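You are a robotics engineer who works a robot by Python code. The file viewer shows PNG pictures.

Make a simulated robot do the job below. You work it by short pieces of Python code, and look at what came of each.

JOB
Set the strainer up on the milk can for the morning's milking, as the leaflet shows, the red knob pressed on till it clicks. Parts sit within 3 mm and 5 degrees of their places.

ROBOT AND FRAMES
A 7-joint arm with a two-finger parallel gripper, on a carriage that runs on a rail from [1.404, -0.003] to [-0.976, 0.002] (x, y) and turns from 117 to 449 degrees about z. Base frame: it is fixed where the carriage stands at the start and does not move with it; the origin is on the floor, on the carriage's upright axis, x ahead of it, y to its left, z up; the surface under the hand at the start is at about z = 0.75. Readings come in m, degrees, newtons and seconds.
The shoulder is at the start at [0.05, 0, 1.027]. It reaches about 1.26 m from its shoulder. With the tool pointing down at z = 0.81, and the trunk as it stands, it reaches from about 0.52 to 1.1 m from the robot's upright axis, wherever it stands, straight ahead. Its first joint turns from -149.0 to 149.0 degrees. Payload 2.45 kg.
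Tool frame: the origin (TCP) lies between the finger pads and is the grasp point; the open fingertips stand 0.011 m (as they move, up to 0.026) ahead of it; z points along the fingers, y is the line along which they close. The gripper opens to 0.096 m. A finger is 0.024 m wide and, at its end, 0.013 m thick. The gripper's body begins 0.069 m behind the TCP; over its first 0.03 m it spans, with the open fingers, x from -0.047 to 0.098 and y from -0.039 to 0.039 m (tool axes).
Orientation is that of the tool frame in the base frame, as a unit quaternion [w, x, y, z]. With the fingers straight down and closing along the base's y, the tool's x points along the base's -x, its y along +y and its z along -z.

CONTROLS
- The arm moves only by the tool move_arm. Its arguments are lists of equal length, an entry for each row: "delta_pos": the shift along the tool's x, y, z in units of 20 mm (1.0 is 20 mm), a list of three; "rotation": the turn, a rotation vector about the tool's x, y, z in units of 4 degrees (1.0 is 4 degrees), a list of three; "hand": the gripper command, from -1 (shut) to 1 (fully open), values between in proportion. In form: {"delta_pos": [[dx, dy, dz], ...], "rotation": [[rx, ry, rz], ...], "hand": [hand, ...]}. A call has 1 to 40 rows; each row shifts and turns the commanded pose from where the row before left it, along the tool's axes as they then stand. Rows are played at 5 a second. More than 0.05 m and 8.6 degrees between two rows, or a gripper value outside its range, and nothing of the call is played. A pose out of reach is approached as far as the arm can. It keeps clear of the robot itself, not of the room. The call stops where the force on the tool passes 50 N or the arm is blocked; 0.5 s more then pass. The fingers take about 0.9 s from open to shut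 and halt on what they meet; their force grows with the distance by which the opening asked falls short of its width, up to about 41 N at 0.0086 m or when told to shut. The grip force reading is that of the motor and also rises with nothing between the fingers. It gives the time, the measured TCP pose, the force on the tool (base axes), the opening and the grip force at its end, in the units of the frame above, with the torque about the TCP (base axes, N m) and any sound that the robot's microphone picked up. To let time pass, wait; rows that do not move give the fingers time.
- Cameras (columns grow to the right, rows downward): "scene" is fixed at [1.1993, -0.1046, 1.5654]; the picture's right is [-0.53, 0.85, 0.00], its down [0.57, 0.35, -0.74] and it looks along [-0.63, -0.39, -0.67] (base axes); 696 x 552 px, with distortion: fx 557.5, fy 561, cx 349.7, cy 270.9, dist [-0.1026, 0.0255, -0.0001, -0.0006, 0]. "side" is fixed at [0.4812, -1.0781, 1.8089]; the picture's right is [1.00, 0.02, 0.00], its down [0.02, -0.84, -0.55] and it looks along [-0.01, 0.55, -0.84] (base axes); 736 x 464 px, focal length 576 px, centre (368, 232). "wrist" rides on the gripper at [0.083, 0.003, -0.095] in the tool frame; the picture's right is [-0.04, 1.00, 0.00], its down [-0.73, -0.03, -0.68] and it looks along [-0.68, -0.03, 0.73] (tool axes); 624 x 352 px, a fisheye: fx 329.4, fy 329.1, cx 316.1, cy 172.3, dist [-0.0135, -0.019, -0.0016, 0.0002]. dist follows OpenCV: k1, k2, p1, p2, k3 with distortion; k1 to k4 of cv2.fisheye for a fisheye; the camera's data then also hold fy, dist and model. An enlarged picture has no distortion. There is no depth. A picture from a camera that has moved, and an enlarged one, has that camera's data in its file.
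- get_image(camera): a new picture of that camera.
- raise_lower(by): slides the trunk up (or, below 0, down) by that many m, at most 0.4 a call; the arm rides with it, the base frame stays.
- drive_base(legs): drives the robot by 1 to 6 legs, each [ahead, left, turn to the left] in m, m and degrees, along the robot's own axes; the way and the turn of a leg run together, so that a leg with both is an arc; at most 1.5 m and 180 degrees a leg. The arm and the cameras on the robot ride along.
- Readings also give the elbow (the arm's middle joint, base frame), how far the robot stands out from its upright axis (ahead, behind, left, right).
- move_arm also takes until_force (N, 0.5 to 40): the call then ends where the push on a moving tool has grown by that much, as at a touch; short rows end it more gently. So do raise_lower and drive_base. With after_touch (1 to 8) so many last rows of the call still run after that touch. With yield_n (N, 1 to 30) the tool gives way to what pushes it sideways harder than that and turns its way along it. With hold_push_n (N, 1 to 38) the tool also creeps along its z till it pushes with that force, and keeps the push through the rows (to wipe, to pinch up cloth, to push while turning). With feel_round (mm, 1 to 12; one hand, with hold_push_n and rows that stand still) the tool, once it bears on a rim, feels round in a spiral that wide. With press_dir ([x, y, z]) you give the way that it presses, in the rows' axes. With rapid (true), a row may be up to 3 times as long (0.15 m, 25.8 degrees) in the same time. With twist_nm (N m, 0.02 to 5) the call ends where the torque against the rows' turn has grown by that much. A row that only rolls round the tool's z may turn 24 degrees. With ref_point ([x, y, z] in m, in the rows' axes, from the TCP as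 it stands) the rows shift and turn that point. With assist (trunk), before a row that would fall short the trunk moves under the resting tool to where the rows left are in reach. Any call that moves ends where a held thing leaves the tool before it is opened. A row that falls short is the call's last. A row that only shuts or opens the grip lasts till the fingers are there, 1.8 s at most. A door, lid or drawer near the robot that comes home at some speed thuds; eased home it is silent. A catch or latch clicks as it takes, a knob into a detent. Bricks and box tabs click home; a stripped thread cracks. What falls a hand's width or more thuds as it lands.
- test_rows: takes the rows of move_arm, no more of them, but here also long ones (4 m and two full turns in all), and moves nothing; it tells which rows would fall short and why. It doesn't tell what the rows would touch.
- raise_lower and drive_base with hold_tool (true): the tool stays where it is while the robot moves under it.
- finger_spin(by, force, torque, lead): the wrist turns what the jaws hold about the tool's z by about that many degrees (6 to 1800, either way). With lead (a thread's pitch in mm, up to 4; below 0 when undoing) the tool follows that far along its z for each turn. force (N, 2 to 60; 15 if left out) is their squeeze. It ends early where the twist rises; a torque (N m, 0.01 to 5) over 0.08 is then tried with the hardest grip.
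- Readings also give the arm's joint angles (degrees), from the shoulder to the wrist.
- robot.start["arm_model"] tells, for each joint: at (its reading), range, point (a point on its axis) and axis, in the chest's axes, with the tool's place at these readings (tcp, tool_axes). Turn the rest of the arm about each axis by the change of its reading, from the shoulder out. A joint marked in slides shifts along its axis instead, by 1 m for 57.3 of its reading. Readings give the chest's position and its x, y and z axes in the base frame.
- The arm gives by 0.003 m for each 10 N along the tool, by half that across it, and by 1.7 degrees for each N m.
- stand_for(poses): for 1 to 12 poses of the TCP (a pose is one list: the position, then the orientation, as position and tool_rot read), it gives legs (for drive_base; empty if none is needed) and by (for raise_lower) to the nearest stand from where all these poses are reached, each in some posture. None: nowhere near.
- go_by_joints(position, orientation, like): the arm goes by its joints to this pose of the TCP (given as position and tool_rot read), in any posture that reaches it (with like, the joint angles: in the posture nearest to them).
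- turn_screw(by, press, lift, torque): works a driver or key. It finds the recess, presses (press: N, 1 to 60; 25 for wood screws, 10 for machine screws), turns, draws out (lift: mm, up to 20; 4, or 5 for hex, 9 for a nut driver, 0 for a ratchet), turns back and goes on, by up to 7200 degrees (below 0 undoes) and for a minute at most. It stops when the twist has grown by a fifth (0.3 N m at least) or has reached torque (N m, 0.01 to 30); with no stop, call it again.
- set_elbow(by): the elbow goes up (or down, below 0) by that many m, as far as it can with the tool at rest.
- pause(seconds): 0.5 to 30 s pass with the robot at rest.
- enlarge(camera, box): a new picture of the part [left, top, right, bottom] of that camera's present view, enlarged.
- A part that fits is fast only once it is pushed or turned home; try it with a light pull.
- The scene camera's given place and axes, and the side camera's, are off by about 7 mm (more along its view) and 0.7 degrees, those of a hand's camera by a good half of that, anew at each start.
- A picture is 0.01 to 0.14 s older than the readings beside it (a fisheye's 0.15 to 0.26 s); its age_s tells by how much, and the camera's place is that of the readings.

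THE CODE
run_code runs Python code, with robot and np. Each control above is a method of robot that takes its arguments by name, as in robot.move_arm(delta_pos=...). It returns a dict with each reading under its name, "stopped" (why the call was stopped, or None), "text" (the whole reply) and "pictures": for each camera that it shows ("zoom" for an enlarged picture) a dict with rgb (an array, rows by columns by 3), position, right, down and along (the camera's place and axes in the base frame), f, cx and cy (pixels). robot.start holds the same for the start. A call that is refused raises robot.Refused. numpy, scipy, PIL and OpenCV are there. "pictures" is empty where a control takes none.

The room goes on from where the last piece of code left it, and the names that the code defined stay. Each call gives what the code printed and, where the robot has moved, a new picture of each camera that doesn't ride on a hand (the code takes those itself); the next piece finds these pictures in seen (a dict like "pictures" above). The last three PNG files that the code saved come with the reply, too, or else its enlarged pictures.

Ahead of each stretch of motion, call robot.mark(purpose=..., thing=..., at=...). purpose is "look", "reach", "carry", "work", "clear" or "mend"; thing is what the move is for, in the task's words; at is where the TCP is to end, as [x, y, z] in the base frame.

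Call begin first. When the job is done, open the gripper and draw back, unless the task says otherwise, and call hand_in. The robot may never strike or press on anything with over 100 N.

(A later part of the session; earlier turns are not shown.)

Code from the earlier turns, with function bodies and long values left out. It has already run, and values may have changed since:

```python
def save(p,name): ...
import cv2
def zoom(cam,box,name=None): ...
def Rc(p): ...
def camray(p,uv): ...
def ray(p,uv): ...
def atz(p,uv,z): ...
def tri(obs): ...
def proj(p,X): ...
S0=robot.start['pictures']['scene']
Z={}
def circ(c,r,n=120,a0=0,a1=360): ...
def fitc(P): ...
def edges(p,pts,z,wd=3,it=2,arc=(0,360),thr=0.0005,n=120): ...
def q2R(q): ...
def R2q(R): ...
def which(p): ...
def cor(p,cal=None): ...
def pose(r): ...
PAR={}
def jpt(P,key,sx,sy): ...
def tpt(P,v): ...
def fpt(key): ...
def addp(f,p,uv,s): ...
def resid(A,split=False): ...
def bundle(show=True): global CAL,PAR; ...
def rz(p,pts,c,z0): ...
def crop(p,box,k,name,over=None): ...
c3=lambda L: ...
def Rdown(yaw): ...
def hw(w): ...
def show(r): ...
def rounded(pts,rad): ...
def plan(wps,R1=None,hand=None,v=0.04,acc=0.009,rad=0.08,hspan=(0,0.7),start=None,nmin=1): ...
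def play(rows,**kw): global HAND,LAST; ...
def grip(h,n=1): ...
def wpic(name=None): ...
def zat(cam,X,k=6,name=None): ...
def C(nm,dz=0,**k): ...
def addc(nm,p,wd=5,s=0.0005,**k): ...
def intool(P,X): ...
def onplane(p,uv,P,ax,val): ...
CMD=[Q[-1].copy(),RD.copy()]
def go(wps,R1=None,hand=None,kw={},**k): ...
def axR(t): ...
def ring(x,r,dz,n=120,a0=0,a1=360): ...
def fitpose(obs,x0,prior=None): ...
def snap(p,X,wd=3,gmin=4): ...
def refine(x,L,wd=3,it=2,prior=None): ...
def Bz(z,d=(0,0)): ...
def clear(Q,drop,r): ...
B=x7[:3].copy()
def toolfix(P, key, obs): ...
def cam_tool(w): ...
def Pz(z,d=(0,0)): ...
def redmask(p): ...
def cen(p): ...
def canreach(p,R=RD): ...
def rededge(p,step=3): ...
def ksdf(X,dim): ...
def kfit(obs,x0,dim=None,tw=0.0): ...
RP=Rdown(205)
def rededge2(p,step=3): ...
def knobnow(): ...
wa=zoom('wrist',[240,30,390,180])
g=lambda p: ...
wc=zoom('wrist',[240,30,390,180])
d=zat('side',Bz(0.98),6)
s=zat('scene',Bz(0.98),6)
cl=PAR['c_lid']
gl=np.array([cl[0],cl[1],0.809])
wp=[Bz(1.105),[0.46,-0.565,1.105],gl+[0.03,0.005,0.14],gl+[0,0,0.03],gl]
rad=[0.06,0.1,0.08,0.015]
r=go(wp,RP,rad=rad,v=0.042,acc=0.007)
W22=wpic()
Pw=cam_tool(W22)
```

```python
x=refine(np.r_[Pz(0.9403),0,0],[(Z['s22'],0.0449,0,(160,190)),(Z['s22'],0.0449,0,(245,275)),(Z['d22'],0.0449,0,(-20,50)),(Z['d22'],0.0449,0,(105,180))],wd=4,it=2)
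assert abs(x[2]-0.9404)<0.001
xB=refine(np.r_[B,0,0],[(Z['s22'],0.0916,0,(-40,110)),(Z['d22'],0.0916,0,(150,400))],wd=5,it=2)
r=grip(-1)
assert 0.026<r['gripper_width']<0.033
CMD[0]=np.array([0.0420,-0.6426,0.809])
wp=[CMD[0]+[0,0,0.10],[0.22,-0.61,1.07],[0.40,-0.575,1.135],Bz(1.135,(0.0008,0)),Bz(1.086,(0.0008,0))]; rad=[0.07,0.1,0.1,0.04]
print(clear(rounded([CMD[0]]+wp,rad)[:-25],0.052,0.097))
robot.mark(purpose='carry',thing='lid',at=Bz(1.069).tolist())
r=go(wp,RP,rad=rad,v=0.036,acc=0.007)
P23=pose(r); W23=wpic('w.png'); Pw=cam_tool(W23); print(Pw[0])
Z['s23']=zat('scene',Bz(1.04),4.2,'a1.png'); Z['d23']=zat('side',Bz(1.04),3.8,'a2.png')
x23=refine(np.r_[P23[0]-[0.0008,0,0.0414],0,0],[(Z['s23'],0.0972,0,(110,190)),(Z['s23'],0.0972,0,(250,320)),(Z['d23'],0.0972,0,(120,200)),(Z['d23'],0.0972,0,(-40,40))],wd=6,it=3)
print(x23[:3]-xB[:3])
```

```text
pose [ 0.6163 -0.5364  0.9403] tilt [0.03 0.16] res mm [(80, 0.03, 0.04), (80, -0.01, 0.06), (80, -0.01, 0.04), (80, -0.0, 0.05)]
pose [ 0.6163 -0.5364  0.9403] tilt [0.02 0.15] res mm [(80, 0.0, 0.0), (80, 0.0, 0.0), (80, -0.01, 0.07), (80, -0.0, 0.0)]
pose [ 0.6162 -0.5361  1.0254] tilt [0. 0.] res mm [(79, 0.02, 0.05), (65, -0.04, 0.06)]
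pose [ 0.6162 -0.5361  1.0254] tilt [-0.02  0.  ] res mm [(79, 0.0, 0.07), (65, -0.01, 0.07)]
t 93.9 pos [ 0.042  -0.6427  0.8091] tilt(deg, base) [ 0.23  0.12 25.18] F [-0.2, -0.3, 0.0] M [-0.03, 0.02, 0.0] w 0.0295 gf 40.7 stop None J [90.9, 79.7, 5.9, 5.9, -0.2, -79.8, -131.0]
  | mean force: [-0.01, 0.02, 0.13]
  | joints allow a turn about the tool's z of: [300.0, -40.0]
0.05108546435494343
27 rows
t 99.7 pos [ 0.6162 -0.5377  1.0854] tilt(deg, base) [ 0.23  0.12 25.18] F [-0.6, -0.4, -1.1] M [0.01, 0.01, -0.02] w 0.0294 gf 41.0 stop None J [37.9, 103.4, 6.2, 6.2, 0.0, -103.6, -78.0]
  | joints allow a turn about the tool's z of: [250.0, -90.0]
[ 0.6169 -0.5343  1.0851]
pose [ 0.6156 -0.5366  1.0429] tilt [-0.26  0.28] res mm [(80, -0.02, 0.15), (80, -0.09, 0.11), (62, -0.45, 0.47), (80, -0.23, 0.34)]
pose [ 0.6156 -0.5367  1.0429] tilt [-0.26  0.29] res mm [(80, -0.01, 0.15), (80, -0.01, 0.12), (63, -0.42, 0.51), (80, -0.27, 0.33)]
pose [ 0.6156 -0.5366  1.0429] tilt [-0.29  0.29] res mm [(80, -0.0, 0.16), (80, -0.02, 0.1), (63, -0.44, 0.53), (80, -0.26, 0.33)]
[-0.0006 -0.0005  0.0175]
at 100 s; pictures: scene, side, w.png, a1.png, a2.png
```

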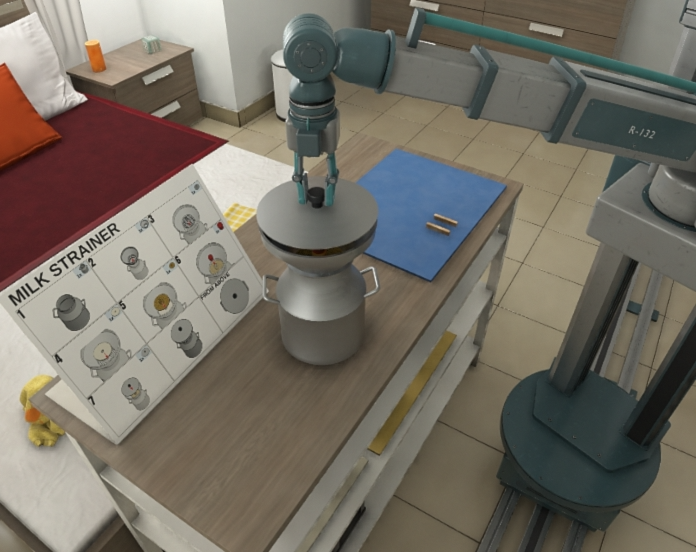

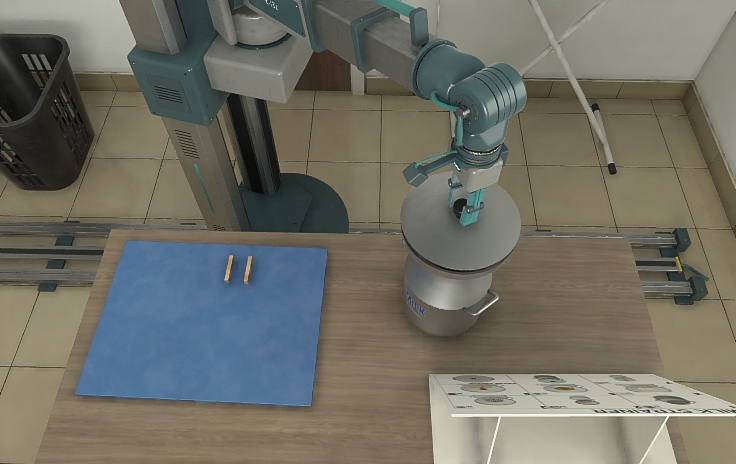

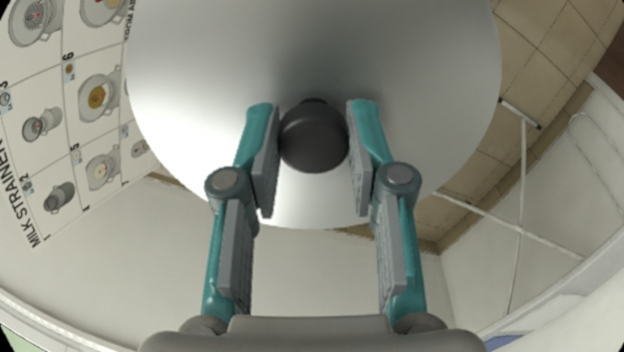

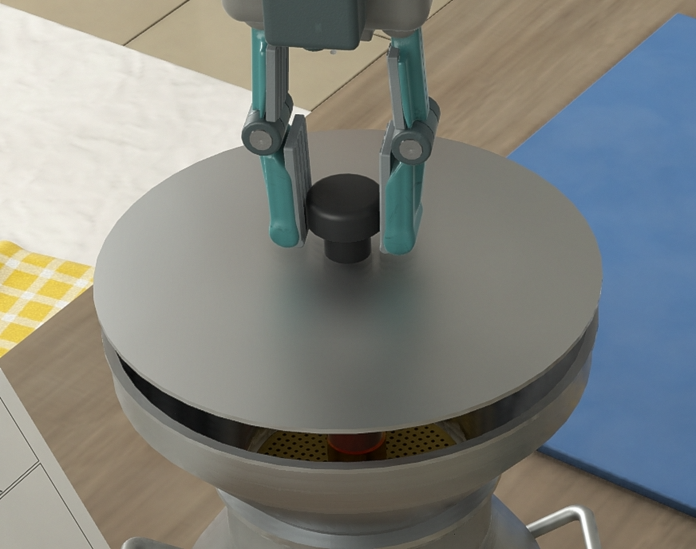

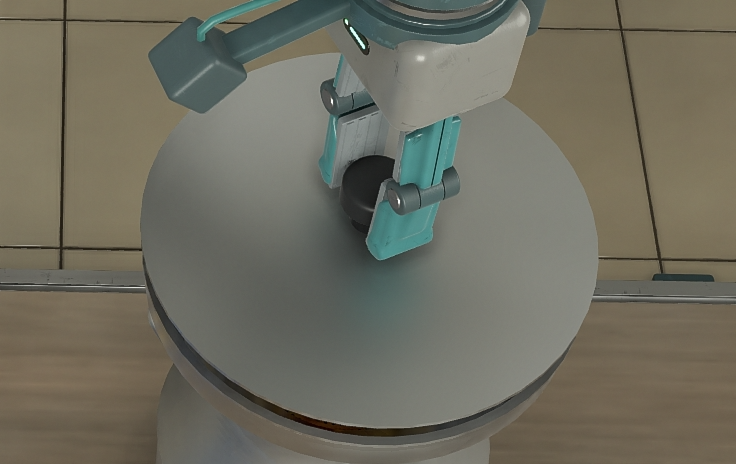

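```python
t2=CMD[0]+[0.0002,0.0004,-0.0185]
robot.mark(purpose='carry',thing='lid',at=t2.tolist())
r=go([t2],RP,v=0.004,acc=0.0015,kw=dict(until_force=4))
P24=pose(r)
def lidnow(z):
    s=zat('scene',Bz(1.03),4.2,'a1.png'); d=zat('side',Bz(1.03),3.8,'a2.png')
    x=refine(np.r_[Bz(z),0,0],[(s,0.0971,0,(110,190)),(s,0.0971,0,(250,320)),(d,0.0971,0,(120,200)),(d,0.0971,0,(-40,40))],wd=5,it=3)
    print('lid - bowl rim',x[:3]-xB[:3]); return x
x24=lidnow(x23[2]+P24[0][2]-P23[0][2])
```

```text
7 rows
t 101.9 pos [ 0.6176 -0.535   1.0696] tilt(deg, base) [ 0.23  0.12 25.18] F [-0.5, -0.6, 0.8] M [-0.07, -0.05, 0.01] w 0.0294 gf 40.8 stop stopped in row 7: the force on the tool changed by as much as was asked; the commanded pose now lies on the row's line, as far along as the tool got J [37.8, 102.1, 6.1, 6.1, 0.0, -102.3, -77.9]
  | joints allow a turn about the tool's z of: [250.0, -90.0]
  | stopped in row 7: the force on the tool changed by as much as was asked; the commanded pose now lies on the row's line, as far along as the tool got
pose [ 0.6164 -0.5357  1.0263] tilt [-0.4   0.28] res mm [(80, -0.07, 0.11), (79, -0.09, 0.13), (62, -0.27, 0.31), (80, -0.31, 0.36)]
pose [ 0.6164 -0.5357  1.0263] tilt [-0.36  0.26] res mm [(80, -0.11, 0.15), (80, -0.13, 0.13), (61, -0.24, 0.34), (80, -0.3, 0.31)]
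pose [ 0.6164 -0.5357  1.0263] tilt [-0.38  0.27] res mm [(80, -0.11, 0.16), (80, -0.09, 0.13), (61, -0.23, 0.32), (80, -0.24, 0.33)]
lid - bowl rim [0.0002 0.0004 0.0009]
at 102 s; pictures: scene, side, a1.png, a2.png
```

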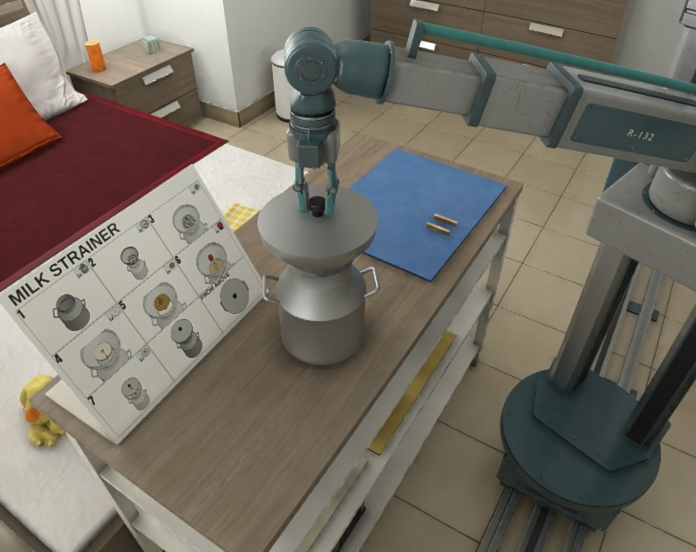

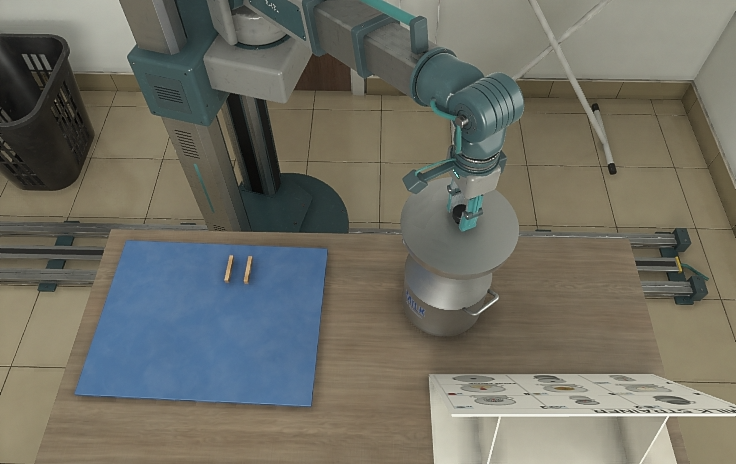

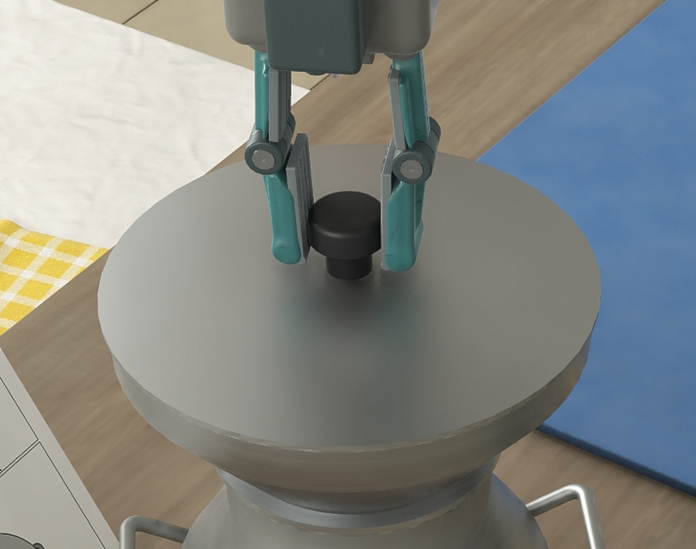

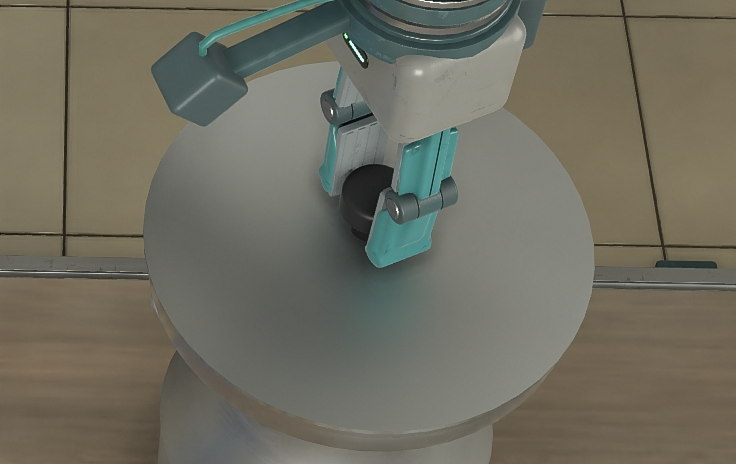

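```python
end=np.array([0.54,-0.43,1.16])
robot.mark(purpose='clear',thing='lid',at=end.tolist())
r=grip(hw(0.055))
r=go([CMD[0]+[0,0,0.075],end],RP,hand=1.0,hspan=(0,0.6),rad=0.04,v=0.035,acc=0.008)
x25=lidnow(1.0265)
s=zat('scene',Bz(0.91),2.6,'a1.png')
print(proj(cor(s),[Bz(0.75)]))
a=cv2.cvtColor(S0['rgb'][290:370,265:385],cv2.COLOR_RGB2GRAY).astype(np.float32)
b=cv2.cvtColor(robot.get_image(camera='scene')['pictures']['scene']['rgb'][290:370,265:385],cv2.COLOR_RGB2GRAY).astype(np.float32)
print('can shift px',cv2.phaseCorrelate(a,b))
```

```text
t 102.6 pos [ 0.6176 -0.535   1.0696] tilt(deg, base) [ 0.23  0.12 25.18] F [0.5, -0.3, 0.7] M [-0.01, 0.05, -0.04] w 0.0553 gf 0.0 stop None J [37.8, 102.1, 6.1, 6.1, 0.0, -102.2, -77.9]
  | mean force: [-0.05, -0.16, -0.16]
  | joints allow a turn about the tool's z of: [250.0, -90.0]
10 rows
t 105.0 pos [ 0.5426 -0.4295  1.1589] tilt(deg, base) [ 0.12  0.12 25.18] F [0.6, 0.2, -0.4] M [0.02, -0.03, 0.0] w 0.0959 gf 0.1 stop None J [37.5, 113.7, 3.3, 3.3, -0.1, -113.8, -77.7]
  | joints allow a turn about the tool's z of: [250.0, -90.0]
pose [ 0.6164 -0.5357  1.0263] tilt [-0.37  0.27] res mm [(80, -0.07, 0.14), (79, -0.09, 0.1), (80, -0.21, 0.22), (80, -0.28, 0.34)]
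pose [ 0.6164 -0.5358  1.0264] tilt [-0.33  0.24] res mm [(80, -0.11, 0.16), (80, -0.13, 0.13), (80, -0.19, 0.23), (80, -0.3, 0.3)]
pose [ 0.6164 -0.5358  1.0264] tilt [-0.33  0.23] res mm [(80, -0.12, 0.15), (80, -0.1, 0.14), (80, -0.23, 0.23), (80, -0.22, 0.29)]
lid - bowl rim [0.0002 0.0004 0.0009]
[[356.7327 431.4927]]
can shift px ((-0.07578845270387546, 0.018166194461400664), 0.9840456801652908)
at 105 s; pictures: scene, side, a2.png, a1.png
```

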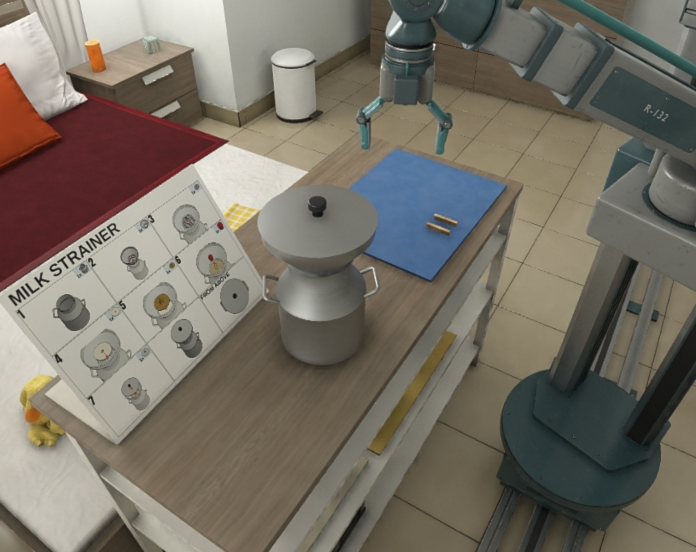

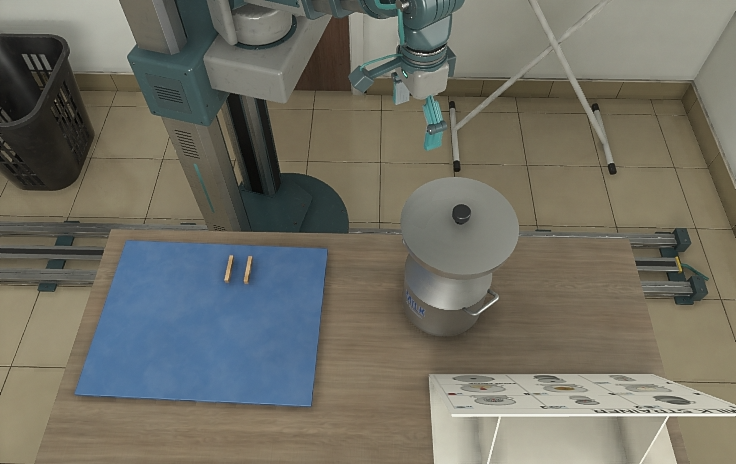

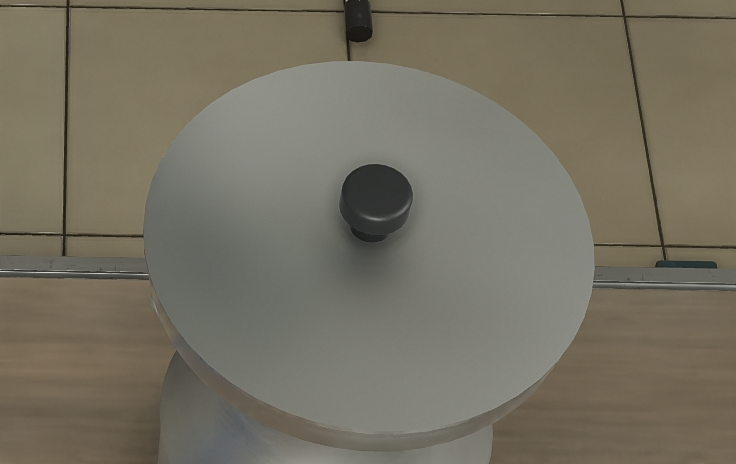

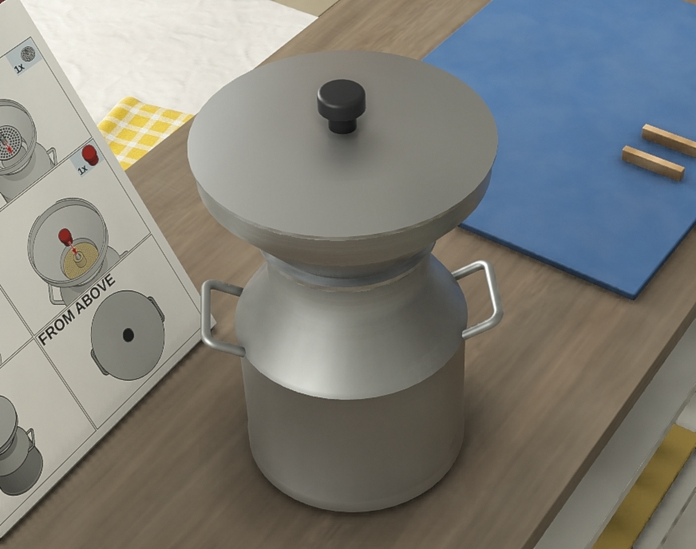

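Request:
hand_in()

```text
Handed in.
```

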